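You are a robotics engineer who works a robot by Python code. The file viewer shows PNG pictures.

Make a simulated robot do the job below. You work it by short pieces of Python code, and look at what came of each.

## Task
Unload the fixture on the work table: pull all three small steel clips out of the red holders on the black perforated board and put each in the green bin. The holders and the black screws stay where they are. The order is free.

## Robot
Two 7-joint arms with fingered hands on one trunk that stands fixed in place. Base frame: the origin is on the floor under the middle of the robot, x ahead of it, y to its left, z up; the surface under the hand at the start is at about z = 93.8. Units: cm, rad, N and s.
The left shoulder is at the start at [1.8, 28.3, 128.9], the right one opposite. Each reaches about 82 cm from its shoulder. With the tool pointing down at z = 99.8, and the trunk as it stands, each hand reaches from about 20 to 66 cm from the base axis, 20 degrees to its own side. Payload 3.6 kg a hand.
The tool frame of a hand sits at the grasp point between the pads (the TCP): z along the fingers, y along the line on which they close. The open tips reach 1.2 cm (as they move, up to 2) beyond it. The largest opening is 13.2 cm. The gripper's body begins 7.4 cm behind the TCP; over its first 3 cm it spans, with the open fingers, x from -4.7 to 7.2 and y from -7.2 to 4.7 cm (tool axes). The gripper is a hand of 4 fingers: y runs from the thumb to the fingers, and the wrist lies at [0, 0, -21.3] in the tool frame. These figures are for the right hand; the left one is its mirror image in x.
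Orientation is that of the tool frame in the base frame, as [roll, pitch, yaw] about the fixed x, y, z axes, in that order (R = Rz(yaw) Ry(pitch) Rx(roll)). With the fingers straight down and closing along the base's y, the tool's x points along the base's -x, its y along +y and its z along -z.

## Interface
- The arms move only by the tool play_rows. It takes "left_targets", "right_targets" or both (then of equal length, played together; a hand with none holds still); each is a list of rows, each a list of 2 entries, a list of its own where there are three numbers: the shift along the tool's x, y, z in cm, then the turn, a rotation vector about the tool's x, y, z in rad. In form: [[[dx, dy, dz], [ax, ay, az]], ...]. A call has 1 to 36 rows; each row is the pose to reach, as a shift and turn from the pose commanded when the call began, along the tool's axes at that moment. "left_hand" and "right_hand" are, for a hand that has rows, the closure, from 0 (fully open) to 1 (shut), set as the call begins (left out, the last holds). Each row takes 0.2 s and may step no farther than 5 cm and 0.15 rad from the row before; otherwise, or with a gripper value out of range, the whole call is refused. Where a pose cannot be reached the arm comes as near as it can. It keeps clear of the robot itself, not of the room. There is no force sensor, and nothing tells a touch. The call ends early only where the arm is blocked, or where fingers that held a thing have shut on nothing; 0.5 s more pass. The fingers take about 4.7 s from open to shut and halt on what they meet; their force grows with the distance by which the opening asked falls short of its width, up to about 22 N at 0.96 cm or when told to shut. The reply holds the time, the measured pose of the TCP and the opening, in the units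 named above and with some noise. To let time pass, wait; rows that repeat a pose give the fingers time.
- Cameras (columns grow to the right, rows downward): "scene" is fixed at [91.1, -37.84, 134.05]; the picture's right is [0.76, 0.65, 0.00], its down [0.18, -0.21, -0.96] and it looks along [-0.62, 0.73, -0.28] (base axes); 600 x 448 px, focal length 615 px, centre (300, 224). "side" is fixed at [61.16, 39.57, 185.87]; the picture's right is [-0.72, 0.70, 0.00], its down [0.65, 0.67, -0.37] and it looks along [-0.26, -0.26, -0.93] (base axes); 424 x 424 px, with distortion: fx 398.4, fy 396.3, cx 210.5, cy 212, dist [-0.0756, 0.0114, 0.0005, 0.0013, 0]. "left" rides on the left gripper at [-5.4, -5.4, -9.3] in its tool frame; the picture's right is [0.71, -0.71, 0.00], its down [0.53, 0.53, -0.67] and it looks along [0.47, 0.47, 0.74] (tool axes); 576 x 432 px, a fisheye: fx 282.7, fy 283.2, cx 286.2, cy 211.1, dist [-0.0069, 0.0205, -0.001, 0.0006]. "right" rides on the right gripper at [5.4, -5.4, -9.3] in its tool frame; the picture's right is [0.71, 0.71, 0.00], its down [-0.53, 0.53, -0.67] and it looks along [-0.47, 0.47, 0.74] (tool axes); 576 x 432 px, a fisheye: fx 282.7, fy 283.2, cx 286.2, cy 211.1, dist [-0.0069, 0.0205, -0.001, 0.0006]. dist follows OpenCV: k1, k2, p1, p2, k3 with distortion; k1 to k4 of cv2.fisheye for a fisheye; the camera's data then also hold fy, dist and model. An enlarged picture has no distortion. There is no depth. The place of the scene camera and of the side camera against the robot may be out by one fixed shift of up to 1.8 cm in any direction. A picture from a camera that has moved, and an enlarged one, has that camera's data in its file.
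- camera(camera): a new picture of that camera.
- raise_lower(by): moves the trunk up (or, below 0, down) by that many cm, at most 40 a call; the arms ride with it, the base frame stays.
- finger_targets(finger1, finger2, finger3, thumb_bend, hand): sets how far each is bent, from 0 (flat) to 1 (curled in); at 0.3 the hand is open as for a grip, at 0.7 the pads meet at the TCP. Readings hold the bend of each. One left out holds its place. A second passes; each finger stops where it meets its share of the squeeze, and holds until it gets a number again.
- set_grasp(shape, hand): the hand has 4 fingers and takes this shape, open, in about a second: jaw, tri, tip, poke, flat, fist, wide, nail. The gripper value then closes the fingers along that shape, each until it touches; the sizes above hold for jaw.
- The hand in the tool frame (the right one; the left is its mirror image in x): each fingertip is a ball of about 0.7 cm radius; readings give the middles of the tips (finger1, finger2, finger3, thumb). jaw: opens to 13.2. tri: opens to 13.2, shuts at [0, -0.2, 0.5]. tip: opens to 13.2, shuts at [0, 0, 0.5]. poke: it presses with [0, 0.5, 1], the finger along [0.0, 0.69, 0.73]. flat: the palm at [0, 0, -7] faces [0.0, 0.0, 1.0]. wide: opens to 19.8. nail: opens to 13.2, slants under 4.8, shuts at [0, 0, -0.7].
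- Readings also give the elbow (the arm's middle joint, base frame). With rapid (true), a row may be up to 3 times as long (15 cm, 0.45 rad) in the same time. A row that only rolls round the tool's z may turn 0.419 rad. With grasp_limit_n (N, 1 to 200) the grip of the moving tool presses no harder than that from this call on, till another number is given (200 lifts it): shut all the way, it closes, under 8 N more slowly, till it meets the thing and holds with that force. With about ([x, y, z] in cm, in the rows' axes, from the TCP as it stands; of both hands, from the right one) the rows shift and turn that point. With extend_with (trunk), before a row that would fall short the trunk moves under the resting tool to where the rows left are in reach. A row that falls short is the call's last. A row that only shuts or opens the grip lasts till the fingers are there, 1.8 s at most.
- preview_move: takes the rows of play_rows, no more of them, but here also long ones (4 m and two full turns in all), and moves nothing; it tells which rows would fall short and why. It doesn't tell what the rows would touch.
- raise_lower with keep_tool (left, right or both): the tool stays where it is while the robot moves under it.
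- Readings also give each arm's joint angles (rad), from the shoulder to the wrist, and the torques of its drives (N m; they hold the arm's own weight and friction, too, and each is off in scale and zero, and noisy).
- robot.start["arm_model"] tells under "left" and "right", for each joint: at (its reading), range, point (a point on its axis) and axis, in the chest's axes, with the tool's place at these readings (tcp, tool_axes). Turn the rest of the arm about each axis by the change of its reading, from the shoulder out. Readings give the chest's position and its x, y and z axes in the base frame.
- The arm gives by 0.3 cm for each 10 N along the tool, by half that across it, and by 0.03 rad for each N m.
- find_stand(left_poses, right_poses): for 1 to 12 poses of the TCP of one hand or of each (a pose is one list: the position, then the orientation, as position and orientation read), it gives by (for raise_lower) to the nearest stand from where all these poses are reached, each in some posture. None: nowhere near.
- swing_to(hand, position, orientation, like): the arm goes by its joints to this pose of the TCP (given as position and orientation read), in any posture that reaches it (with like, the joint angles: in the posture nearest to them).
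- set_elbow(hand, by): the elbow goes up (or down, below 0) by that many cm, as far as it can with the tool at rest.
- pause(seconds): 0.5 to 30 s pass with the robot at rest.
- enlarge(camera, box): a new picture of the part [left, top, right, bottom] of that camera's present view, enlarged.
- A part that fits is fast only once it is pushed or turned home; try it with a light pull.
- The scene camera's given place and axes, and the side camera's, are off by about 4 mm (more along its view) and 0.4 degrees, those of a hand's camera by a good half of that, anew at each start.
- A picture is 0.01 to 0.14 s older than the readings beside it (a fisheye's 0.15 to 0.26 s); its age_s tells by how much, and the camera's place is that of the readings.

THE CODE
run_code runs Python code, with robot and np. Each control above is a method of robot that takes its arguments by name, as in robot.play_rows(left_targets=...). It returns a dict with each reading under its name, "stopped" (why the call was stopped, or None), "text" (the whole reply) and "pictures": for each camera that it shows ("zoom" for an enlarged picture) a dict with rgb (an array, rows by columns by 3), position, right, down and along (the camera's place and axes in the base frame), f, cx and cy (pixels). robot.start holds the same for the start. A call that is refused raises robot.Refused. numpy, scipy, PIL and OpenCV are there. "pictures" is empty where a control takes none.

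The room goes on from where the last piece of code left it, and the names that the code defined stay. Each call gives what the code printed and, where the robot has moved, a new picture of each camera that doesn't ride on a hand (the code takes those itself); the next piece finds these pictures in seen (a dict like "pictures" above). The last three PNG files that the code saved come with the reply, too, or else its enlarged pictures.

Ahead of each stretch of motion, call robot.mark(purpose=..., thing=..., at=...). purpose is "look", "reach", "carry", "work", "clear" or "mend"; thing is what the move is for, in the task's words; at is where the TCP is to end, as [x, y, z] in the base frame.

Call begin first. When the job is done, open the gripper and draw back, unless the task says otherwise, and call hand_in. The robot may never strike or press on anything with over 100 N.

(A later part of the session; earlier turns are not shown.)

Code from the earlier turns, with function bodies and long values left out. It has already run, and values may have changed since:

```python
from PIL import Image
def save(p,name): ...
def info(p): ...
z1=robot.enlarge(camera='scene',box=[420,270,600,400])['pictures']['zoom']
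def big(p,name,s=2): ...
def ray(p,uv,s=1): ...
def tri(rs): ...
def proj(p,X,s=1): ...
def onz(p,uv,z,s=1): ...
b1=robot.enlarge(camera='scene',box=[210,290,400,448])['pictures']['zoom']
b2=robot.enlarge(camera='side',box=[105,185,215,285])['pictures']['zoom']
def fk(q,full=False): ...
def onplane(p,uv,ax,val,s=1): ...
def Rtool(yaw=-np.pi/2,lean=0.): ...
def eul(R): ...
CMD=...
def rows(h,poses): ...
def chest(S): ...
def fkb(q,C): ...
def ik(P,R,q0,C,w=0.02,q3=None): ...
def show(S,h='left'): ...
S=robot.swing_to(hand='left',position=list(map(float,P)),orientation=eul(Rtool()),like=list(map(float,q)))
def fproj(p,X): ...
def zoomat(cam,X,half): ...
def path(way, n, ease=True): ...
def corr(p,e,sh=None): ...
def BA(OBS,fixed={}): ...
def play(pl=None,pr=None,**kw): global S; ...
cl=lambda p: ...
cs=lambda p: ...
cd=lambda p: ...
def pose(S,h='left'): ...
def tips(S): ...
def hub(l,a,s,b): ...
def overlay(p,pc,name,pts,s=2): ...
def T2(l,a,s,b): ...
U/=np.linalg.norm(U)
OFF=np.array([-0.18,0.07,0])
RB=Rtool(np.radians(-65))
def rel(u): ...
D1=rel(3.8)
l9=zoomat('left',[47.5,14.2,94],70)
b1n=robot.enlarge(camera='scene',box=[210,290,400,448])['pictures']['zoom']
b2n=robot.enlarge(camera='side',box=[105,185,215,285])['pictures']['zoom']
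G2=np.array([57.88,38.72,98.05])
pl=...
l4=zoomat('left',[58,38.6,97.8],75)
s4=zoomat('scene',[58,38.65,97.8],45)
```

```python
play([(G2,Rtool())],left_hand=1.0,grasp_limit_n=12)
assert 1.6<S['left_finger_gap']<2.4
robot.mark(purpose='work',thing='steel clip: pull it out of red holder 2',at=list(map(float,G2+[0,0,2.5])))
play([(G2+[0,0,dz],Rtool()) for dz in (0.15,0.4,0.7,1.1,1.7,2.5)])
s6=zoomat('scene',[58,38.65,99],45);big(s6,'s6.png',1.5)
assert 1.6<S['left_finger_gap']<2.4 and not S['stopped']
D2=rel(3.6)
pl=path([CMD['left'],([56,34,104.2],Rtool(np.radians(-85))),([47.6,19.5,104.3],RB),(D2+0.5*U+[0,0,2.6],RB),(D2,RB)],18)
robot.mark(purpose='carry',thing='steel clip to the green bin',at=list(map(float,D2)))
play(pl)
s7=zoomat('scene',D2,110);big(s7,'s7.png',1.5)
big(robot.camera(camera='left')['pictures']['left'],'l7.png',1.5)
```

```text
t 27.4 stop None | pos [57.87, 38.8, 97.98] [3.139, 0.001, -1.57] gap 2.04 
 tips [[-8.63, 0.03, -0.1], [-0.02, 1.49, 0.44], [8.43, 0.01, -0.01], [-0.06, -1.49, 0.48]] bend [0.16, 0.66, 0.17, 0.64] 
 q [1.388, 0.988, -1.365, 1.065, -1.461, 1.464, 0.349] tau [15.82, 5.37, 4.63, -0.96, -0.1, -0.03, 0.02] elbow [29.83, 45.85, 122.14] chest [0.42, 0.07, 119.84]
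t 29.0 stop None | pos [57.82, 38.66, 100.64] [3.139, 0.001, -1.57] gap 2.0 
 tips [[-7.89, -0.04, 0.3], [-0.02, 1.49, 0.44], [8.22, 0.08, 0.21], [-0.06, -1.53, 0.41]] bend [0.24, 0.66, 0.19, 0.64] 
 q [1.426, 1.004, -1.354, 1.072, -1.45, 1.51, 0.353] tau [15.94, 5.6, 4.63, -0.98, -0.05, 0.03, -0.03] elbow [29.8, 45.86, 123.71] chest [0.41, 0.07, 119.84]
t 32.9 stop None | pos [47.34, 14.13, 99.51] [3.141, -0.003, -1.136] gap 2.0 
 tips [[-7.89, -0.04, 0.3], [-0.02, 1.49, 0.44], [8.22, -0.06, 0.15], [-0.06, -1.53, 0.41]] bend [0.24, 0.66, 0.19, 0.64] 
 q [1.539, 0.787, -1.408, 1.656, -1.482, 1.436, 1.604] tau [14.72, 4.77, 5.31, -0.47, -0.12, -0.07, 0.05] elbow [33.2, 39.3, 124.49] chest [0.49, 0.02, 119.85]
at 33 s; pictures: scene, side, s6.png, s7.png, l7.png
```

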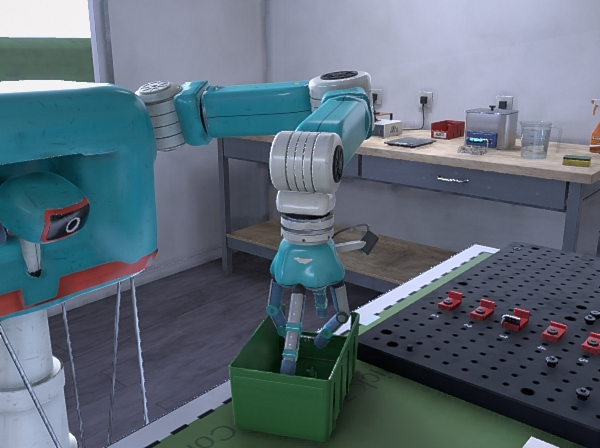

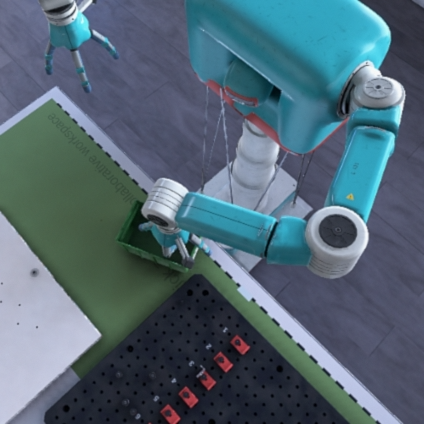

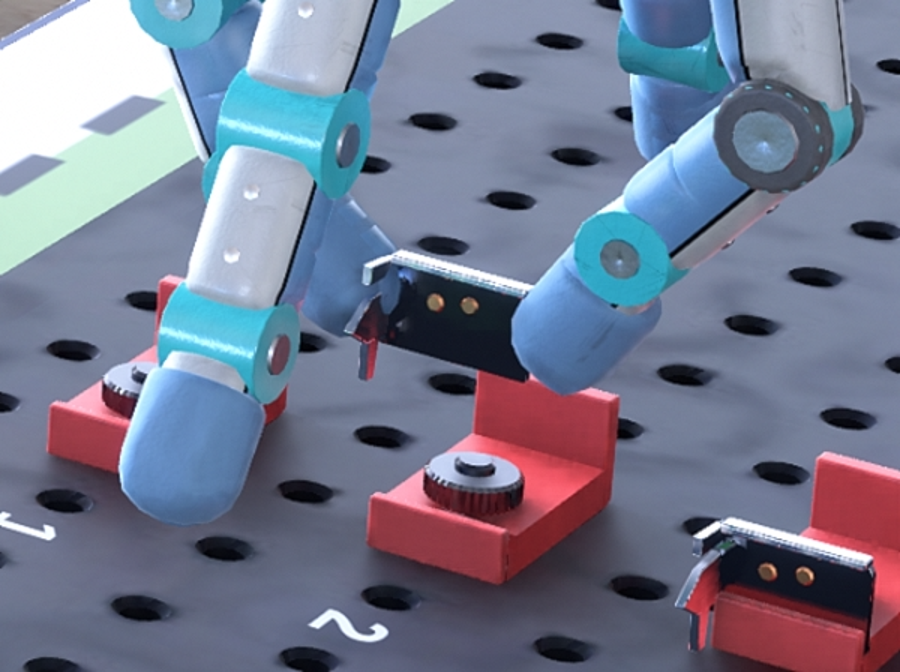

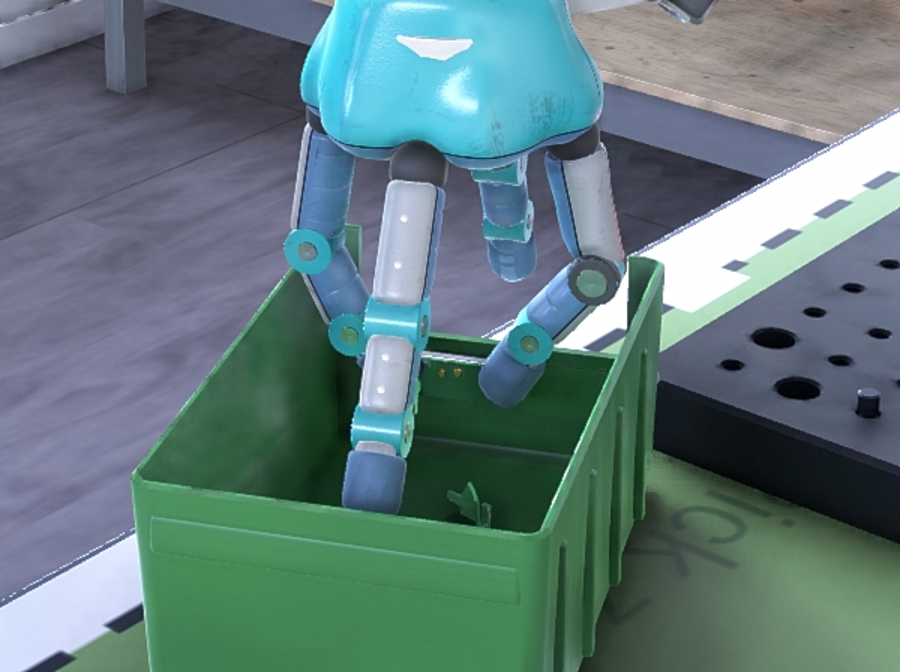

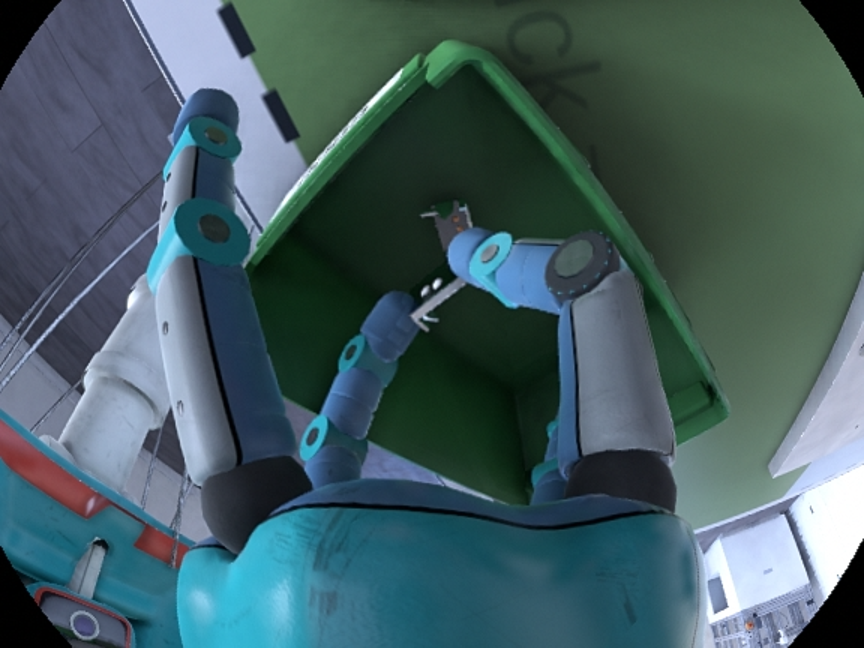

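```python
R3=Rtool(lean=7.5)
G3=np.array([62.80,38.72,98.02])
pl=path([CMD['left'],(D2+0.3*U+[0,0,2.6],RB),([47.8,19.3,104.3],RB),([60,34.8,103.6],Rtool(np.radians(-87),6.5)),(G3+[0,0,3.2],R3),(G3,R3)],23)
pv=robot.preview_move(left_targets=rows('left',pl))['text'];print(pv)
assert 'every row' in pv
robot.mark(purpose='clear',thing='steel clip in the green bin',at=list(map(float,D2)))
play([(D2,RB)],left_hand=1-3.0/13.2)
big(robot.camera(camera='left')['pictures']['left'],'l8.png',1.5)
assert S['left_finger_gap']>2.7
robot.mark(purpose='reach',thing='steel clip in red holder 3',at=list(map(float,G3)))
play(pl)
l4=zoomat('left',[63,38.6,97.8],75);big(l4,'l4.png',2)
s4=zoomat('scene',[63,38.65,97.8],45);big(s4,'s4.png',2)
```

```text
every row is in reach
left fingertips at the last pose, as now bent (base frame): [[62.8, 46.6, 97.7], [61.4, 38.7, 97.4], [62.8, 30.4, 97.9], [64.3, 38.7, 97.8]]
t 34.2 stop None | pos [47.34, 14.15, 99.54] [3.141, -0.003, -1.136] gap 2.91 
 tips [[-9.13, -0.03, -0.53], [0.01, 2.14, 0.47], [9.12, 0.0, -0.34], [-0.04, -2.14, 0.46]] bend [0.1, 0.61, 0.11, 0.61] 
 q [1.539, 0.789, -1.408, 1.656, -1.482, 1.436, 1.604] tau [15.0, 4.37, 5.5, -0.7, -0.08, 0.0, -0.03] elbow [33.2, 39.3, 124.49] chest [0.49, 0.02, 119.85]
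t 39.2 stop None | pos [62.9, 38.63, 97.96] [-3.016, 0.004, -1.571] gap 2.98 
 tips [[-9.52, -0.04, -1.01], [0.01, 2.14, 0.47], [9.59, 0.01, -0.85], [-0.04, -2.14, 0.46]] bend [0.06, 0.61, 0.05, 0.61] 
 q [1.405, 0.894, -1.37, 0.885, -1.496, 1.351, 0.271] tau [16.16, 6.11, 4.21, -0.59, -0.09, -0.18, 0.02] elbow [31.22, 43.02, 121.99] chest [0.49, 0.02, 119.84]
at 39 s; pictures: scene, side, l8.png, l4.png, s4.png
```

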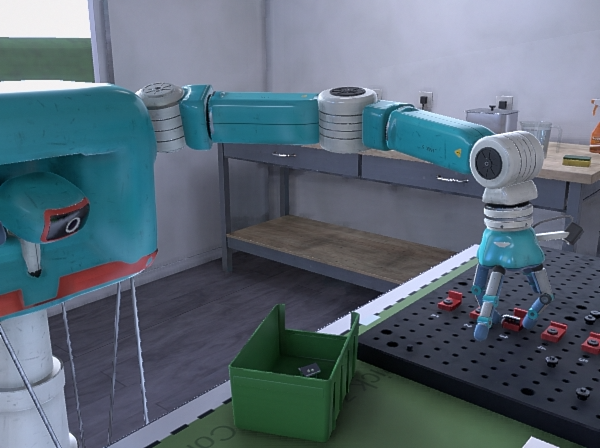

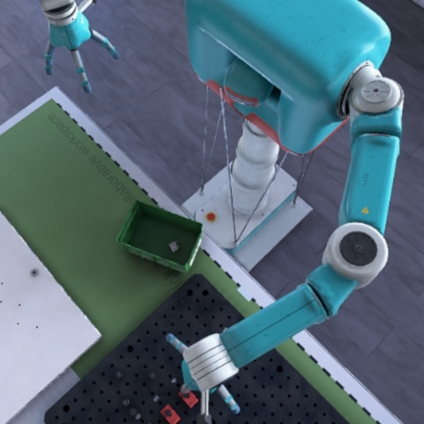

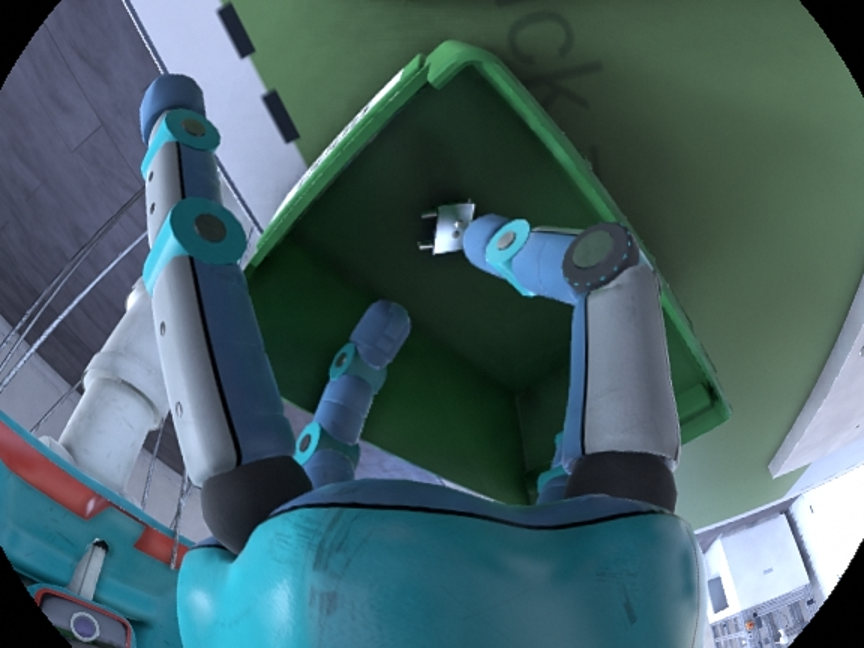

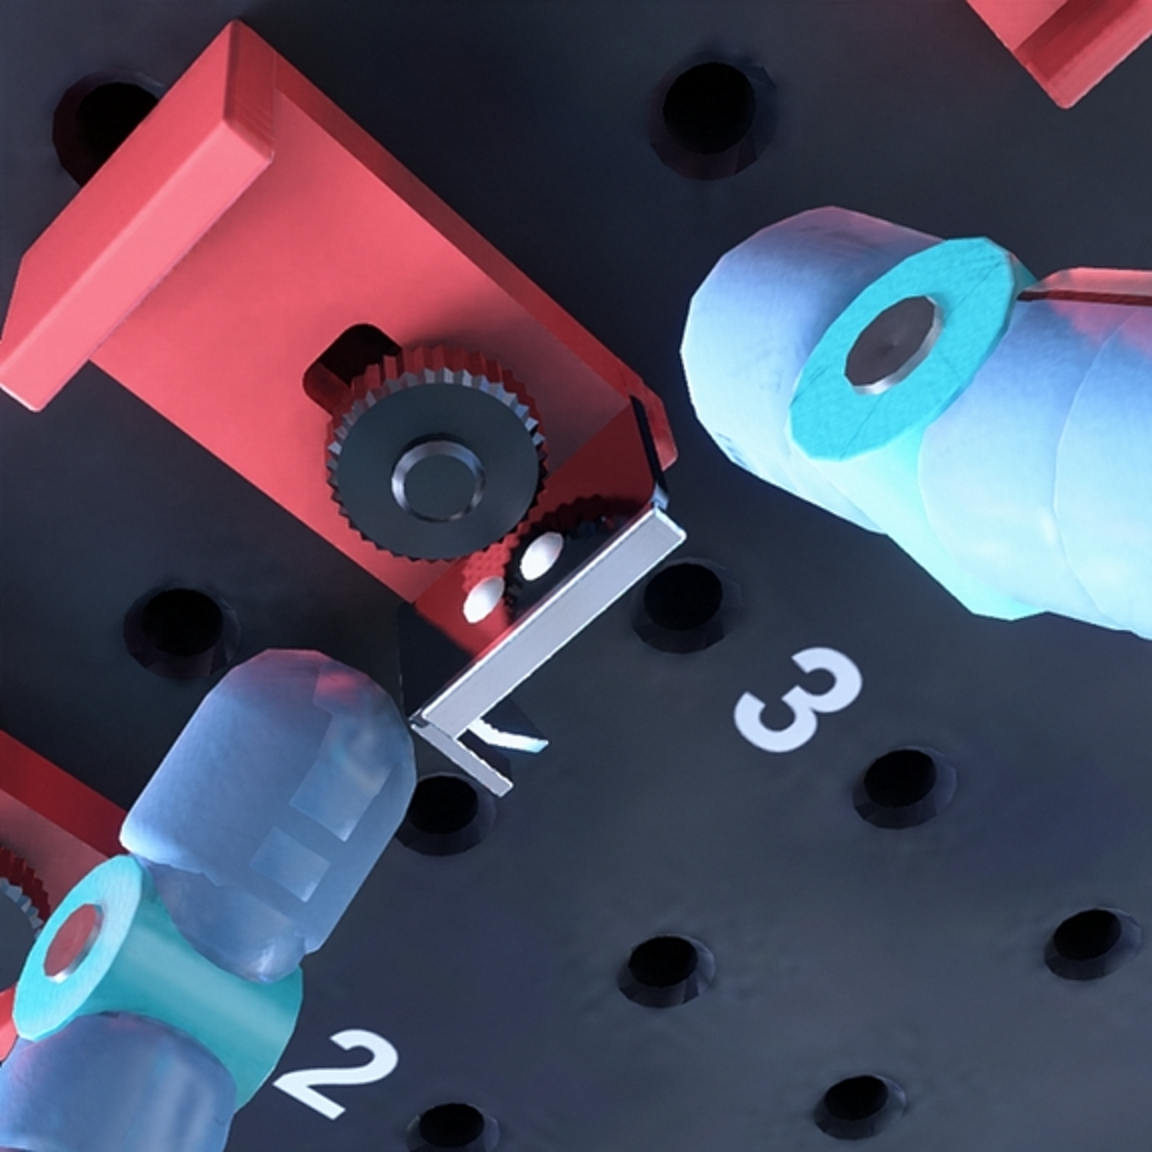

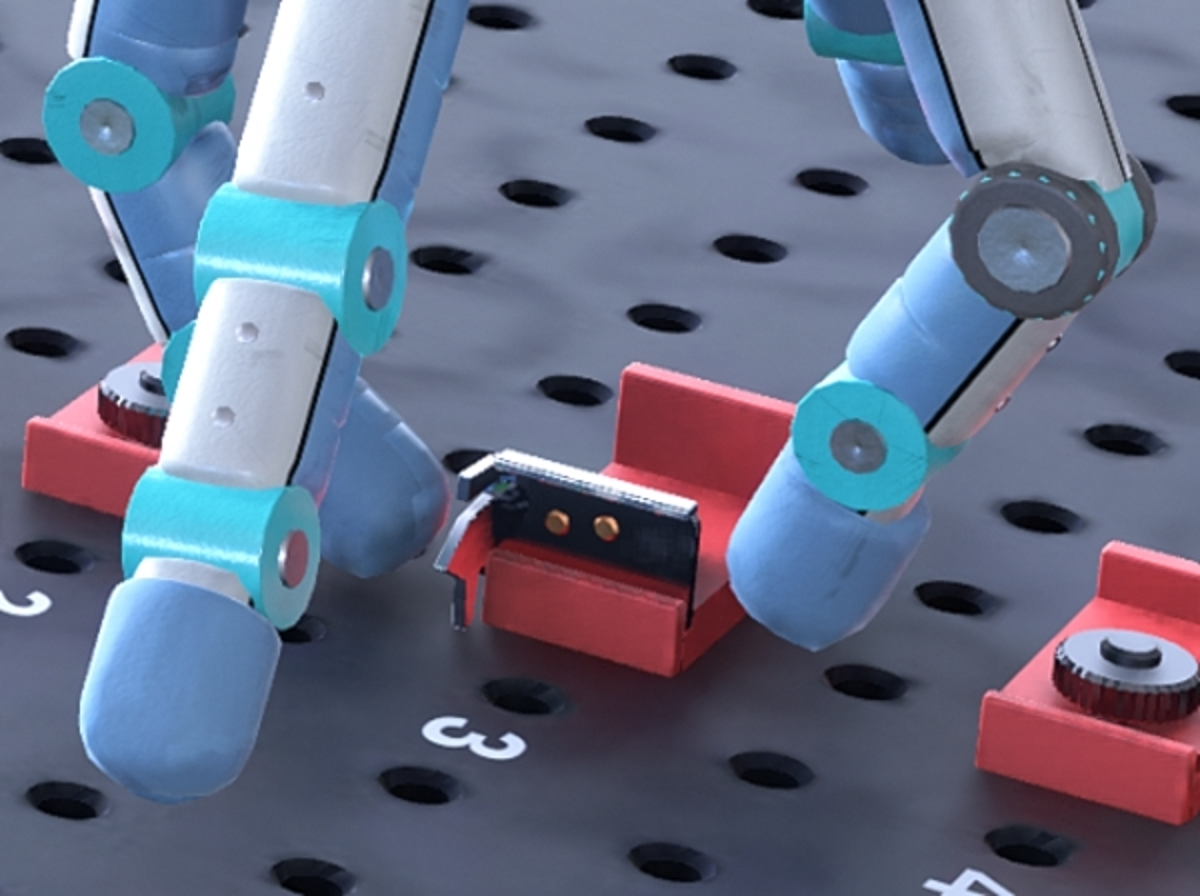

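```python
print('thumb',T2(l4,(818,347),s4,(805,570)),'f2',T2(l4,(304,757),s4,(374,505)))
print('c+',T2(l4,(670,523),s4,(692,505)),'c-',T2(l4,(440,726),s4,(500,455)))
print('hub',hub(l4,(890,343),s4,(857,446)))
b2n=robot.enlarge(camera='side',box=[140,215,200,275])['pictures']['zoom'];big(b2n,'b2n.png',2)
```

```text
thumb (array([65.26, 38.73, 97.38]), [0.01, 0.01]) f2 (array([60.8 , 38.71, 96.79]), [0.05, 0.05])
c+ (array([64.04, 38.72, 97.75]), [0.04, 0.04]) c- (array([62.06, 38.7 , 97.72]), [0.04, 0.04])
hub [65.82 38.76 99.11  0.63]
at 39 s; pictures: b2n.png
```

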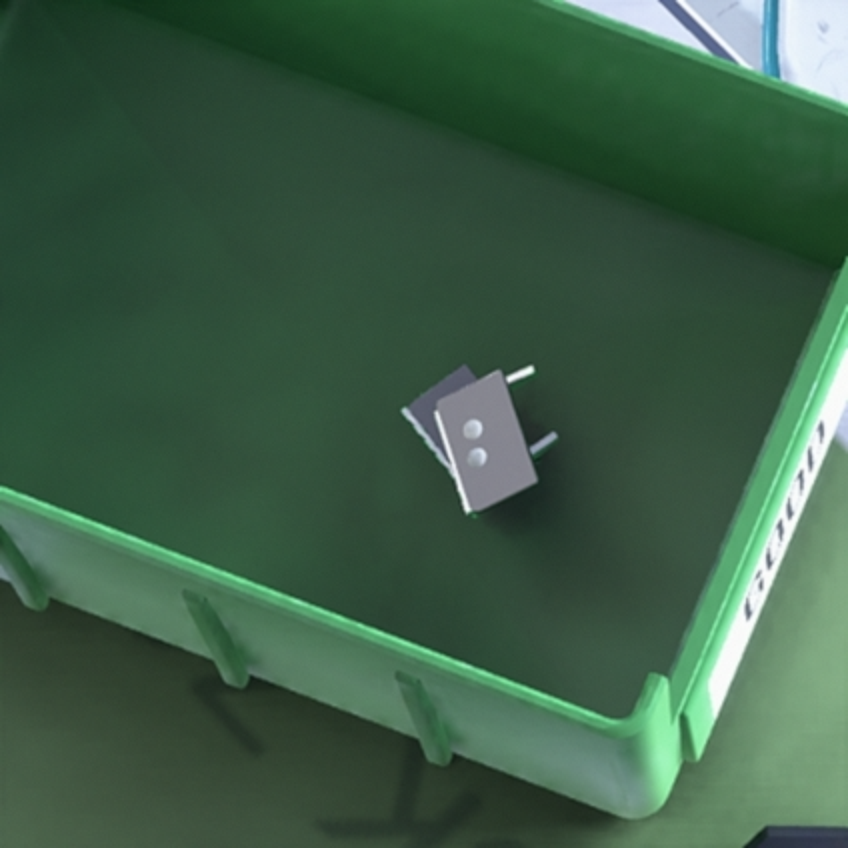

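```python
G3=G3+[0,0.03,0.09]
play([(G3,R3)]*5,left_hand=1.0,grasp_limit_n=12)
l5=zoomat('left',[63,38.6,97.8],75);big(l5,'l5.png',1.5)
assert 1.6<S['left_finger_gap']<2.3
robot.mark(purpose='work',thing='steel clip: pull it out of red holder 3',at=list(map(float,G3+[0,0,2.5])))
play([(G3+[0,0,dz],R3) for dz in (0.15,0.4,0.7,1.1,1.7,2.5)])
s6=zoomat('scene',[63,38.65,99],45);big(s6,'s6.png',1.5)
assert 1.6<S['left_finger_gap']<2.4 and not S['stopped']
D3=rel(3.6)
pl=path([CMD['left'],([60,34.3,104.2],Rtool(np.radians(-85),6)),([47.8,19.3,104.3],RB),(D3+0.5*U+[0,0,2.6],RB),(D3,RB)],19)
robot.mark(purpose='carry',thing='steel clip to the green bin',at=list(map(float,D3)))
play(pl)
s7=zoomat('scene',D3,110);big(s7,'s7.png',1.5)
big(robot.camera(camera='left')['pictures']['left'],'l7.png',1.5)
```

```text
t 41.2 stop None | pos [62.64, 38.63, 98.16] [-3.016, 0.004, -1.571] gap 1.94 
 tips [[-7.77, 0.05, 0.3], [0.04, 1.47, 0.45], [7.83, 0.01, 0.31], [0.05, -1.52, 0.49]] bend [0.25, 0.65, 0.25, 0.64] 
 q [1.405, 0.899, -1.37, 0.894, -1.496, 1.351, 0.274] tau [16.68, 5.62, 4.2, -0.98, -0.08, -0.11, -0.04] elbow [31.62, 43.56, 121.54] chest [0.5, 0.02, 119.84]
t 42.8 stop None | pos [62.75, 38.71, 100.59] [-3.016, 0.002, -1.571] gap 1.94 
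 tips [[-7.58, -0.04, 0.41], [0.04, 1.47, 0.45], [7.54, -0.01, 0.33], [0.05, -1.52, 0.49]] bend [0.27, 0.65, 0.27, 0.64] 
 q [1.445, 0.911, -1.361, 0.89, -1.487, 1.396, 0.269] tau [16.64, 5.49, 4.12, -0.85, -0.07, -0.08, -0.02] elbow [31.45, 43.6, 123.16] chest [0.48, 0.02, 119.84]
t 46.9 stop None | pos [47.36, 13.98, 99.42] [3.139, 0.003, -1.137] gap 1.85 
 tips [[-7.45, -0.02, 0.4], [0.05, 1.57, 0.48], [7.56, 0.04, 0.49], [-0.02, -1.44, 0.48]] bend [0.28, 0.65, 0.27, 0.65] 
 q [1.552, 0.782, -1.424, 1.646, -1.471, 1.431, 1.599] tau [14.87, 4.43, 5.39, -0.85, -0.1, -0.08, -0.04] elbow [33.36, 38.93, 124.63] chest [0.38, 0.01, 119.73]
at 47 s; pictures: scene, side, s6.png, s7.png, l7.png
```

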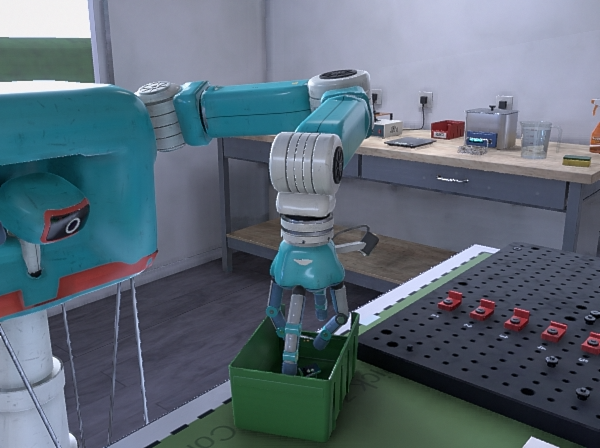

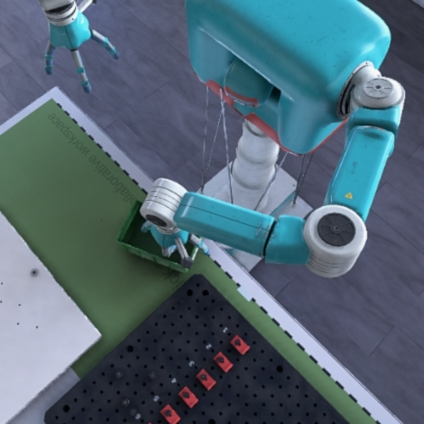

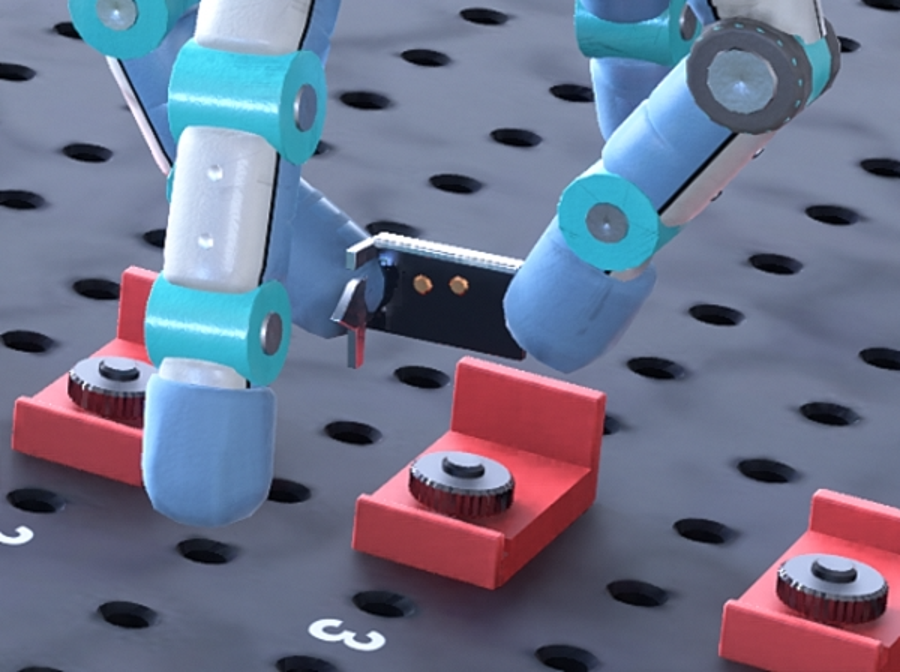

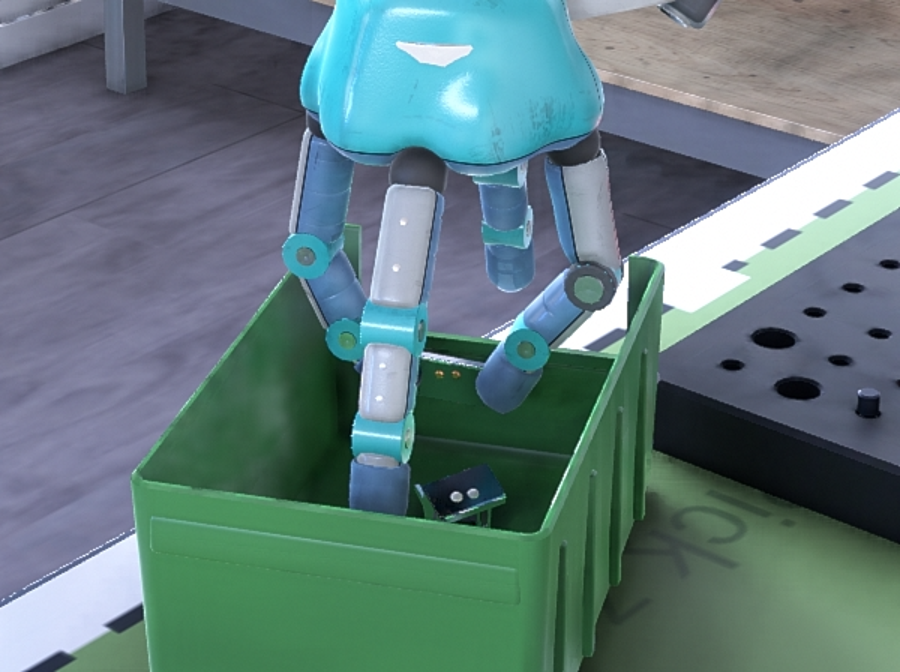

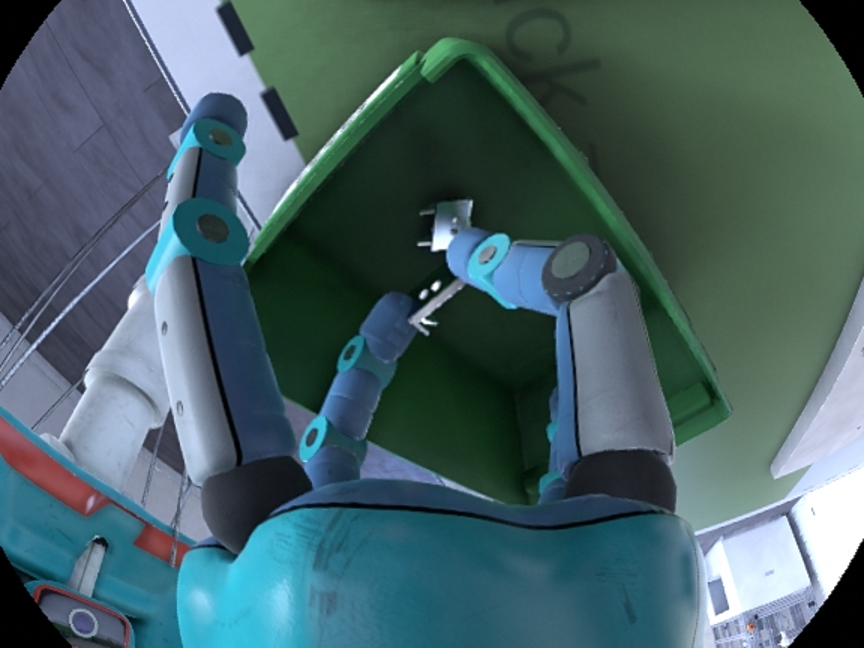

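```python
END=np.array([39,32,116.])
robot.mark(purpose='clear',thing='steel clip in the green bin',at=list(map(float,END)))
up=[(D3+[0,0,dz],RB) for dz in (0.9,2.2,3.8,5.5)]
a,b,c=up[-1][0],up[-1][0]+[0,0,8.5],END
tt=np.sin(np.arange(1,14)/13*np.pi/2)
pl=up+[((1-t)**2*a+2*t*(1-t)*b+t*t*c,RB) for t in tt]
pv=robot.preview_move(left_targets=rows('left',pl))['text'];print(pv)
assert 'every row' in pv
play([(D3,RB)],left_hand=1-3.0/13.2)
assert S['left_finger_gap']>2.7
play(pl,left_hand=0.0)
e1=robot.enlarge(camera='side',box=[140,215,200,275])['pictures']['zoom'];big(e1,'e1.png',2)
e2=robot.enlarge(camera='scene',box=[420,270,600,400])['pictures']['zoom'];big(e2,'e2.png',1.5)
e3=robot.enlarge(camera='side',box=[105,185,215,285])['pictures']['zoom'];big(e3,'e3.png',2)
```

```text
every row is in reach
left fingertips at the last pose, as now bent (base frame): [[35.8, 38.8, 115.6], [37.6, 31.3, 115.5], [42.2, 25.1, 115.6], [40.3, 32.6, 115.5]]
t 48.2 stop None | pos [47.35, 13.99, 99.45] [3.139, 0.003, -1.137] gap 3.14 
 tips [[-9.23, 0.0, -0.6], [0.02, 2.16, 0.53], [9.22, -0.04, -0.55], [-0.04, -2.18, 0.52]] bend [0.1, 0.62, 0.1, 0.6] 
 q [1.552, 0.782, -1.424, 1.646, -1.471, 1.431, 1.599] tau [15.08, 4.56, 5.42, -0.8, -0.06, -0.02, -0.01] elbow [33.36, 38.93, 124.63] chest [0.37, 0.02, 119.73]
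t 52.0 stop None | pos [39.01, 32.12, 116.09] [3.139, 0.002, -1.137] gap 13.17 
 tips [[-9.62, 0.06, -0.97], [-0.11, 7.29, 0.51], [9.62, -0.08, -0.94], [-0.02, -7.34, 0.45]] bend [0.05, 0.3, 0.06, 0.29] 
 q [1.653, 1.443, -1.196, 1.965, -1.173, 1.726, 1.36] tau [10.86, 2.06, 4.81, -2.29, -0.08, 0.07, -0.05] elbow [19.91, 52.78, 132.24] chest [0.35, 0.02, 119.73]
at 52 s; pictures: scene, side, e1.png, e2.png, e3.png
```

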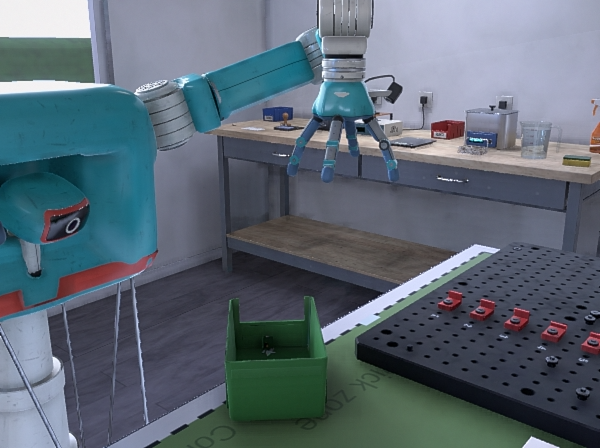

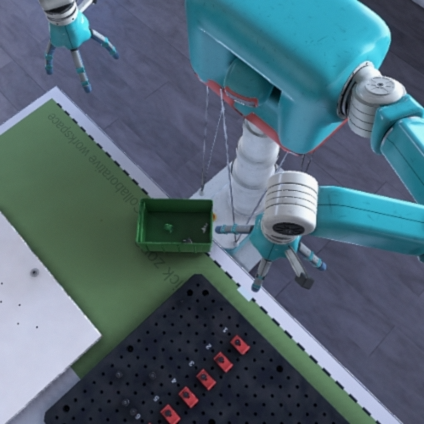

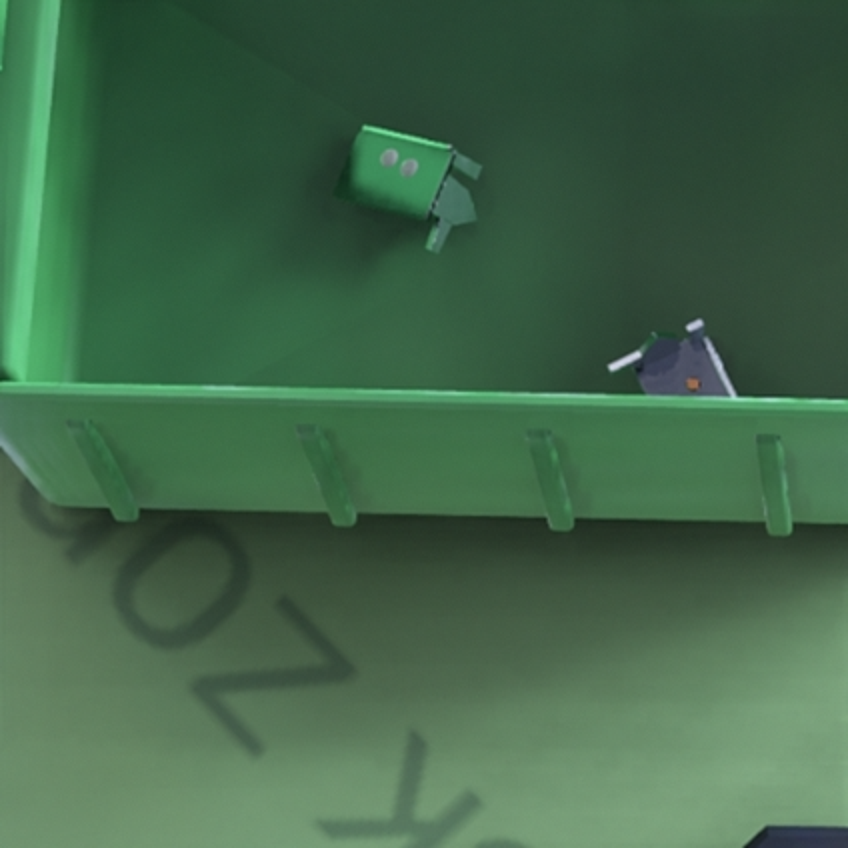

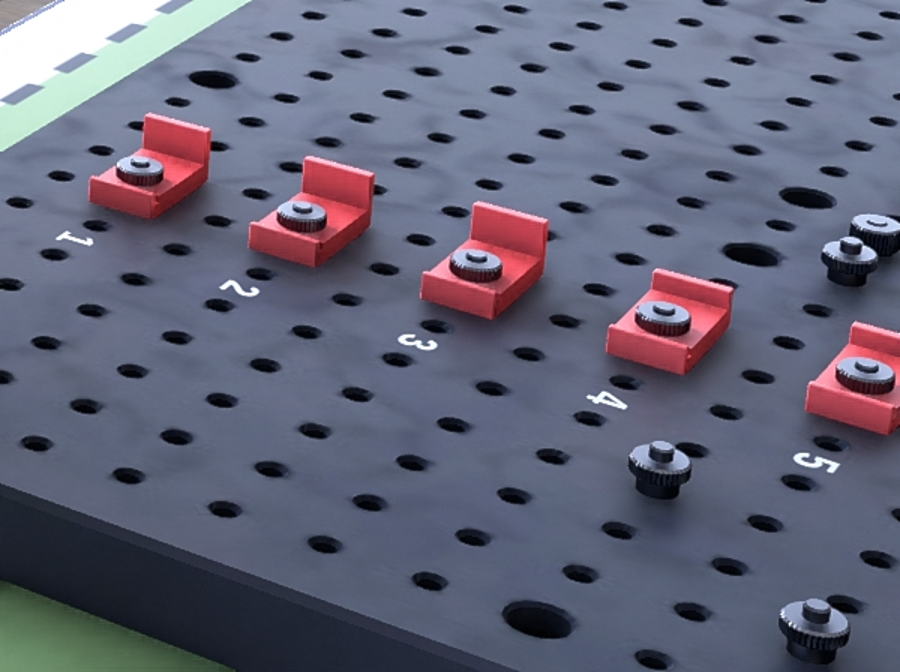

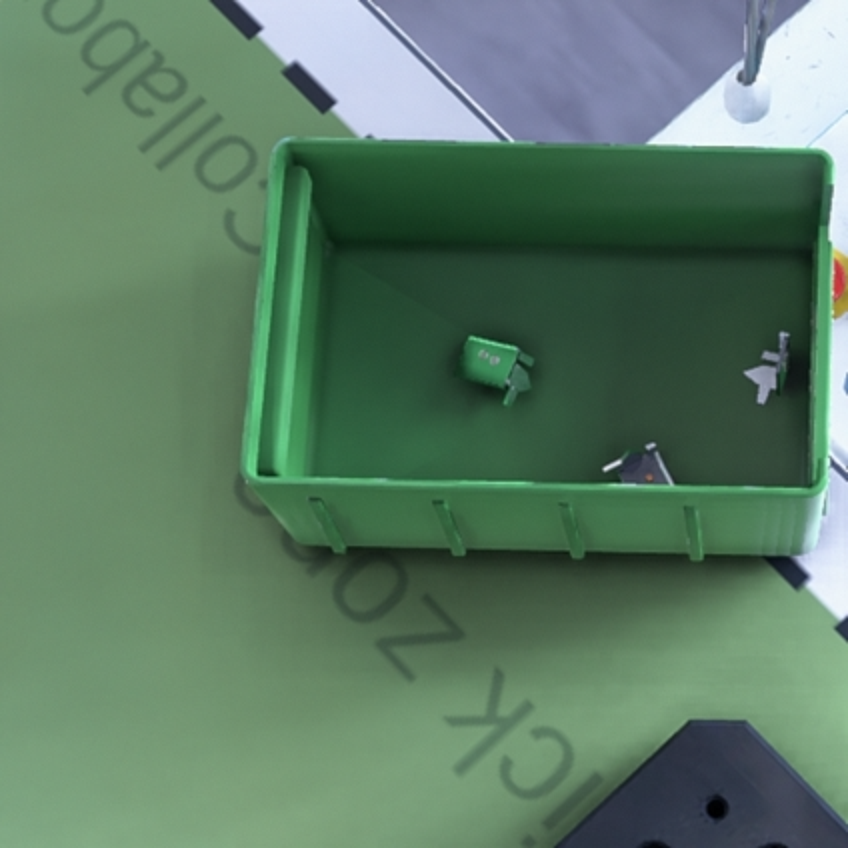

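```python
e4=robot.enlarge(camera='scene',box=[190,280,380,438])['pictures']['zoom'];big(e4,'e4.png',2)
N={n:onz(cd(e3),uv,100.95,2) for n,uv in dict(A=(279,141),B=(246,480),C=(826,492),D=(830,152)).items()}
O={n:onz(cd(b2),uv,100.95,2) for n,uv in dict(A=(242,151),B=(88,464),C=(624,672),D=(755,335)).items()}
def binpose(N):
    c=sum(N.values())/4;u=N['C']+N['D']-N['A']-N['B'];return c,np.degrees(np.arctan2(u[1],u[0]))
print(N,binpose(N));print(O,binpose(O));print(np.linalg.norm(binpose(N)[0]-binpose(O)[0]))
print('table edge',onz(cd(e3),(372,0),93.6,2),onz(cd(e3),(515,138),93.6,2),onz(cd(e3),(847,465),93.6,2))
big(robot.camera(camera='left')['pictures']['left'],'l8.png',1.5)
big(robot.camera(camera='right')['pictures']['right'],'r8.png',1.5)
```

```text
{'A': array([ 46.76,   1.42, 100.95]), 'B': array([ 54.4 ,   8.92, 100.95]), 'C': array([ 42.61,  20.88, 100.95]), 'D': array([ 35.06,  13.29, 100.95])} (array([ 44.71,  11.13, 100.95]), np.float64(134.5829706361483))
{'A': array([ 47.78,   0.89, 100.95]), 'B': array([ 57.38,   5.35, 100.95]), 'C': array([ 50.4 ,  20.7 , 100.95]), 'D': array([ 40.75,  15.96, 100.95])} (array([ 49.08,  10.73, 100.95]), np.float64(114.724701513552))
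4.385136823979451
table edge [39.97 -3.63 93.6 ] [39.91  3.46 93.6 ] [39.94 19.1  93.6 ]
at 52 s; pictures: e4.png, l8.png, r8.png
```

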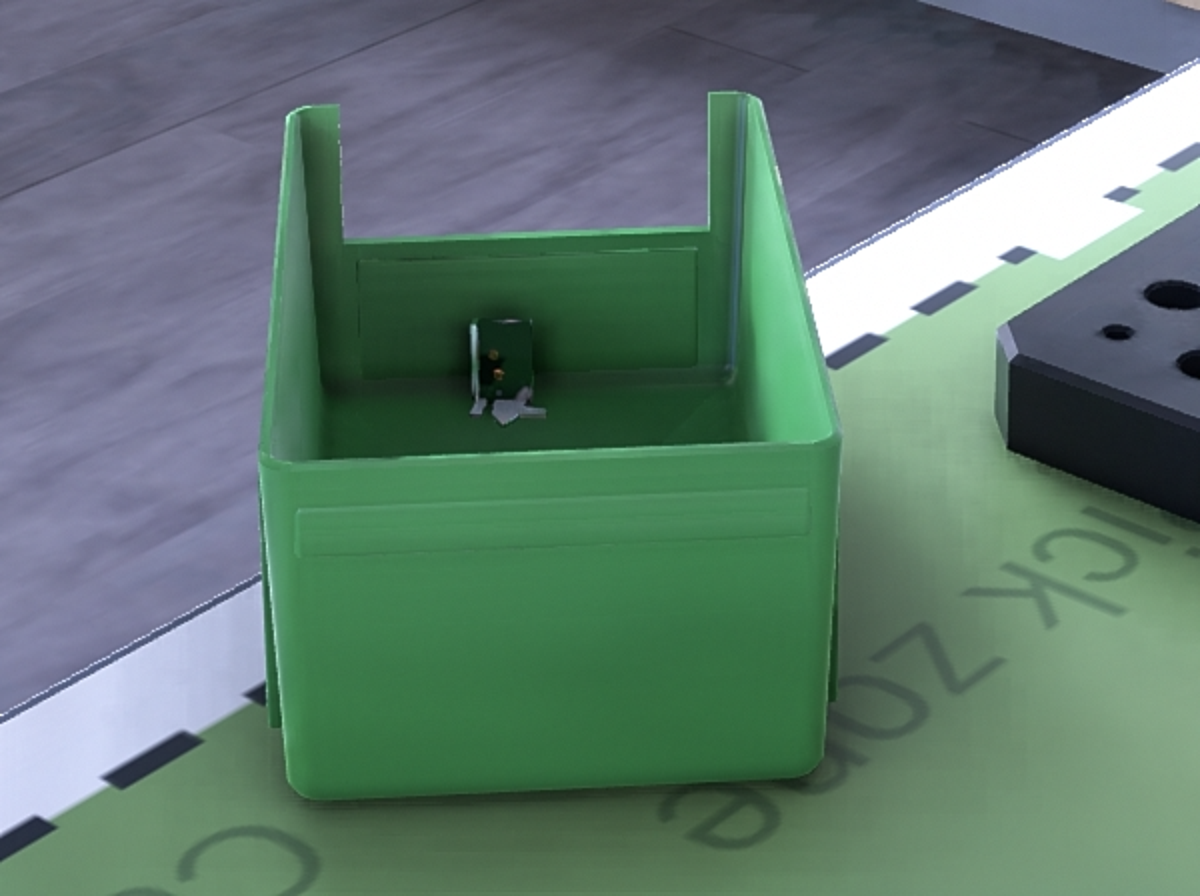

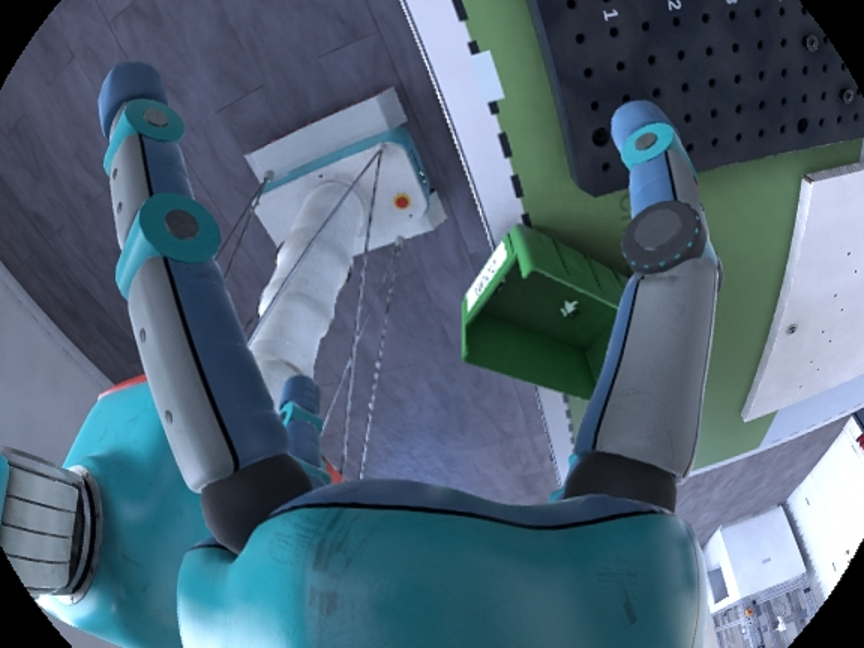

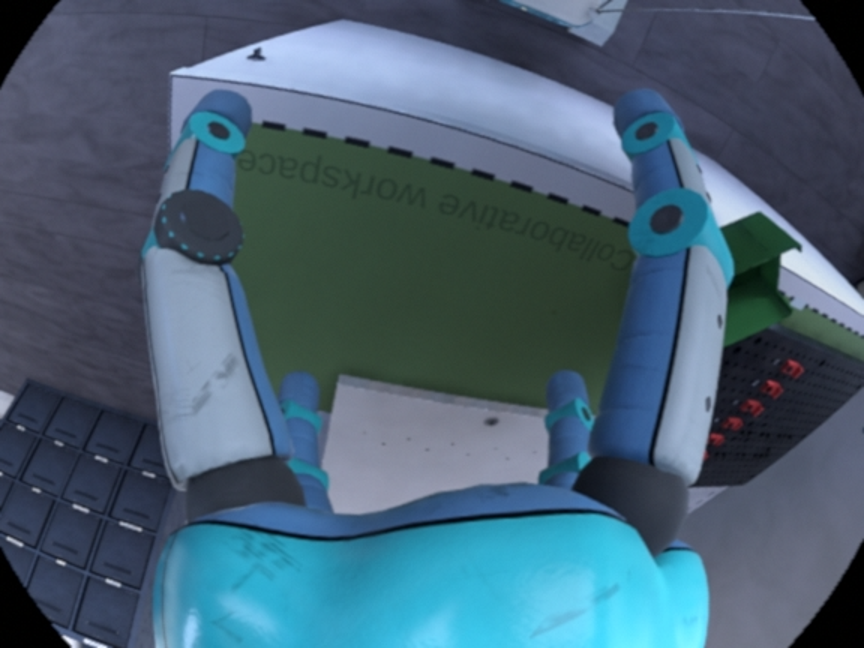

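```python
cN,aN=binpose(N);cO,aO=binpose(O)
def bg(c,a):
    p=c-3.2*np.array([np.cos(np.radians(a)),np.sin(np.radians(a)),0])+OFF;p[2]=100.3
    return p,Rtool(np.radians(a-180))
PN,RN=bg(cN,aN);PO,RO=bg(cO,aO);print(PN,PO)
pl=path([CMD['left'],(PN+[-1.2,3.5,8.5],Rtool(np.radians(aN-182))),(PN+[0,0,4.5],RN),(PN,RN)],17)
pv=robot.preview_move(left_targets=rows('left',pl+[(PO,RO)]))['text'];print(pv)
assert 'every row' in pv
robot.mark(purpose='mend',thing='green bin: take it to slide it back to its place',at=list(map(float,PN)))
play(pl)
s7=zoomat('scene',PN,120);big(s7,'s7.png',2)
big(robot.camera(camera='left')['pictures']['left'],'l7.png',1.5)
```

```text
[ 46.78   8.92 100.3 ] [ 50.23   7.89 100.3 ]
every row is in reach
left fingertips at the last pose, as now bent (base frame): [[46.2, 16.6, 101.2], [43.6, 4.8, 99.8], [54.3, -0.8, 101.2], [56.9, 10.9, 99.8]]
t 55.8 stop None | pos [46.72, 8.83, 100.37] [3.139, 0.002, -0.795] gap 13.17 
 tips [[-9.62, 0.06, -0.97], [-0.11, 7.29, 0.51], [9.62, -0.08, -0.94], [-0.02, -7.34, 0.45]] bend [0.05, 0.3, 0.06, 0.29] 
 q [1.621, 0.658, -1.45, 1.585, -1.431, 1.419, 2.009] tau [14.87, 4.63, 5.18, -0.79, -0.11, -0.04, 0.0] elbow [34.45, 34.89, 125.57] chest [0.45, 0.06, 119.74]
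at 56 s; pictures: scene, side, s7.png, l7.png
```

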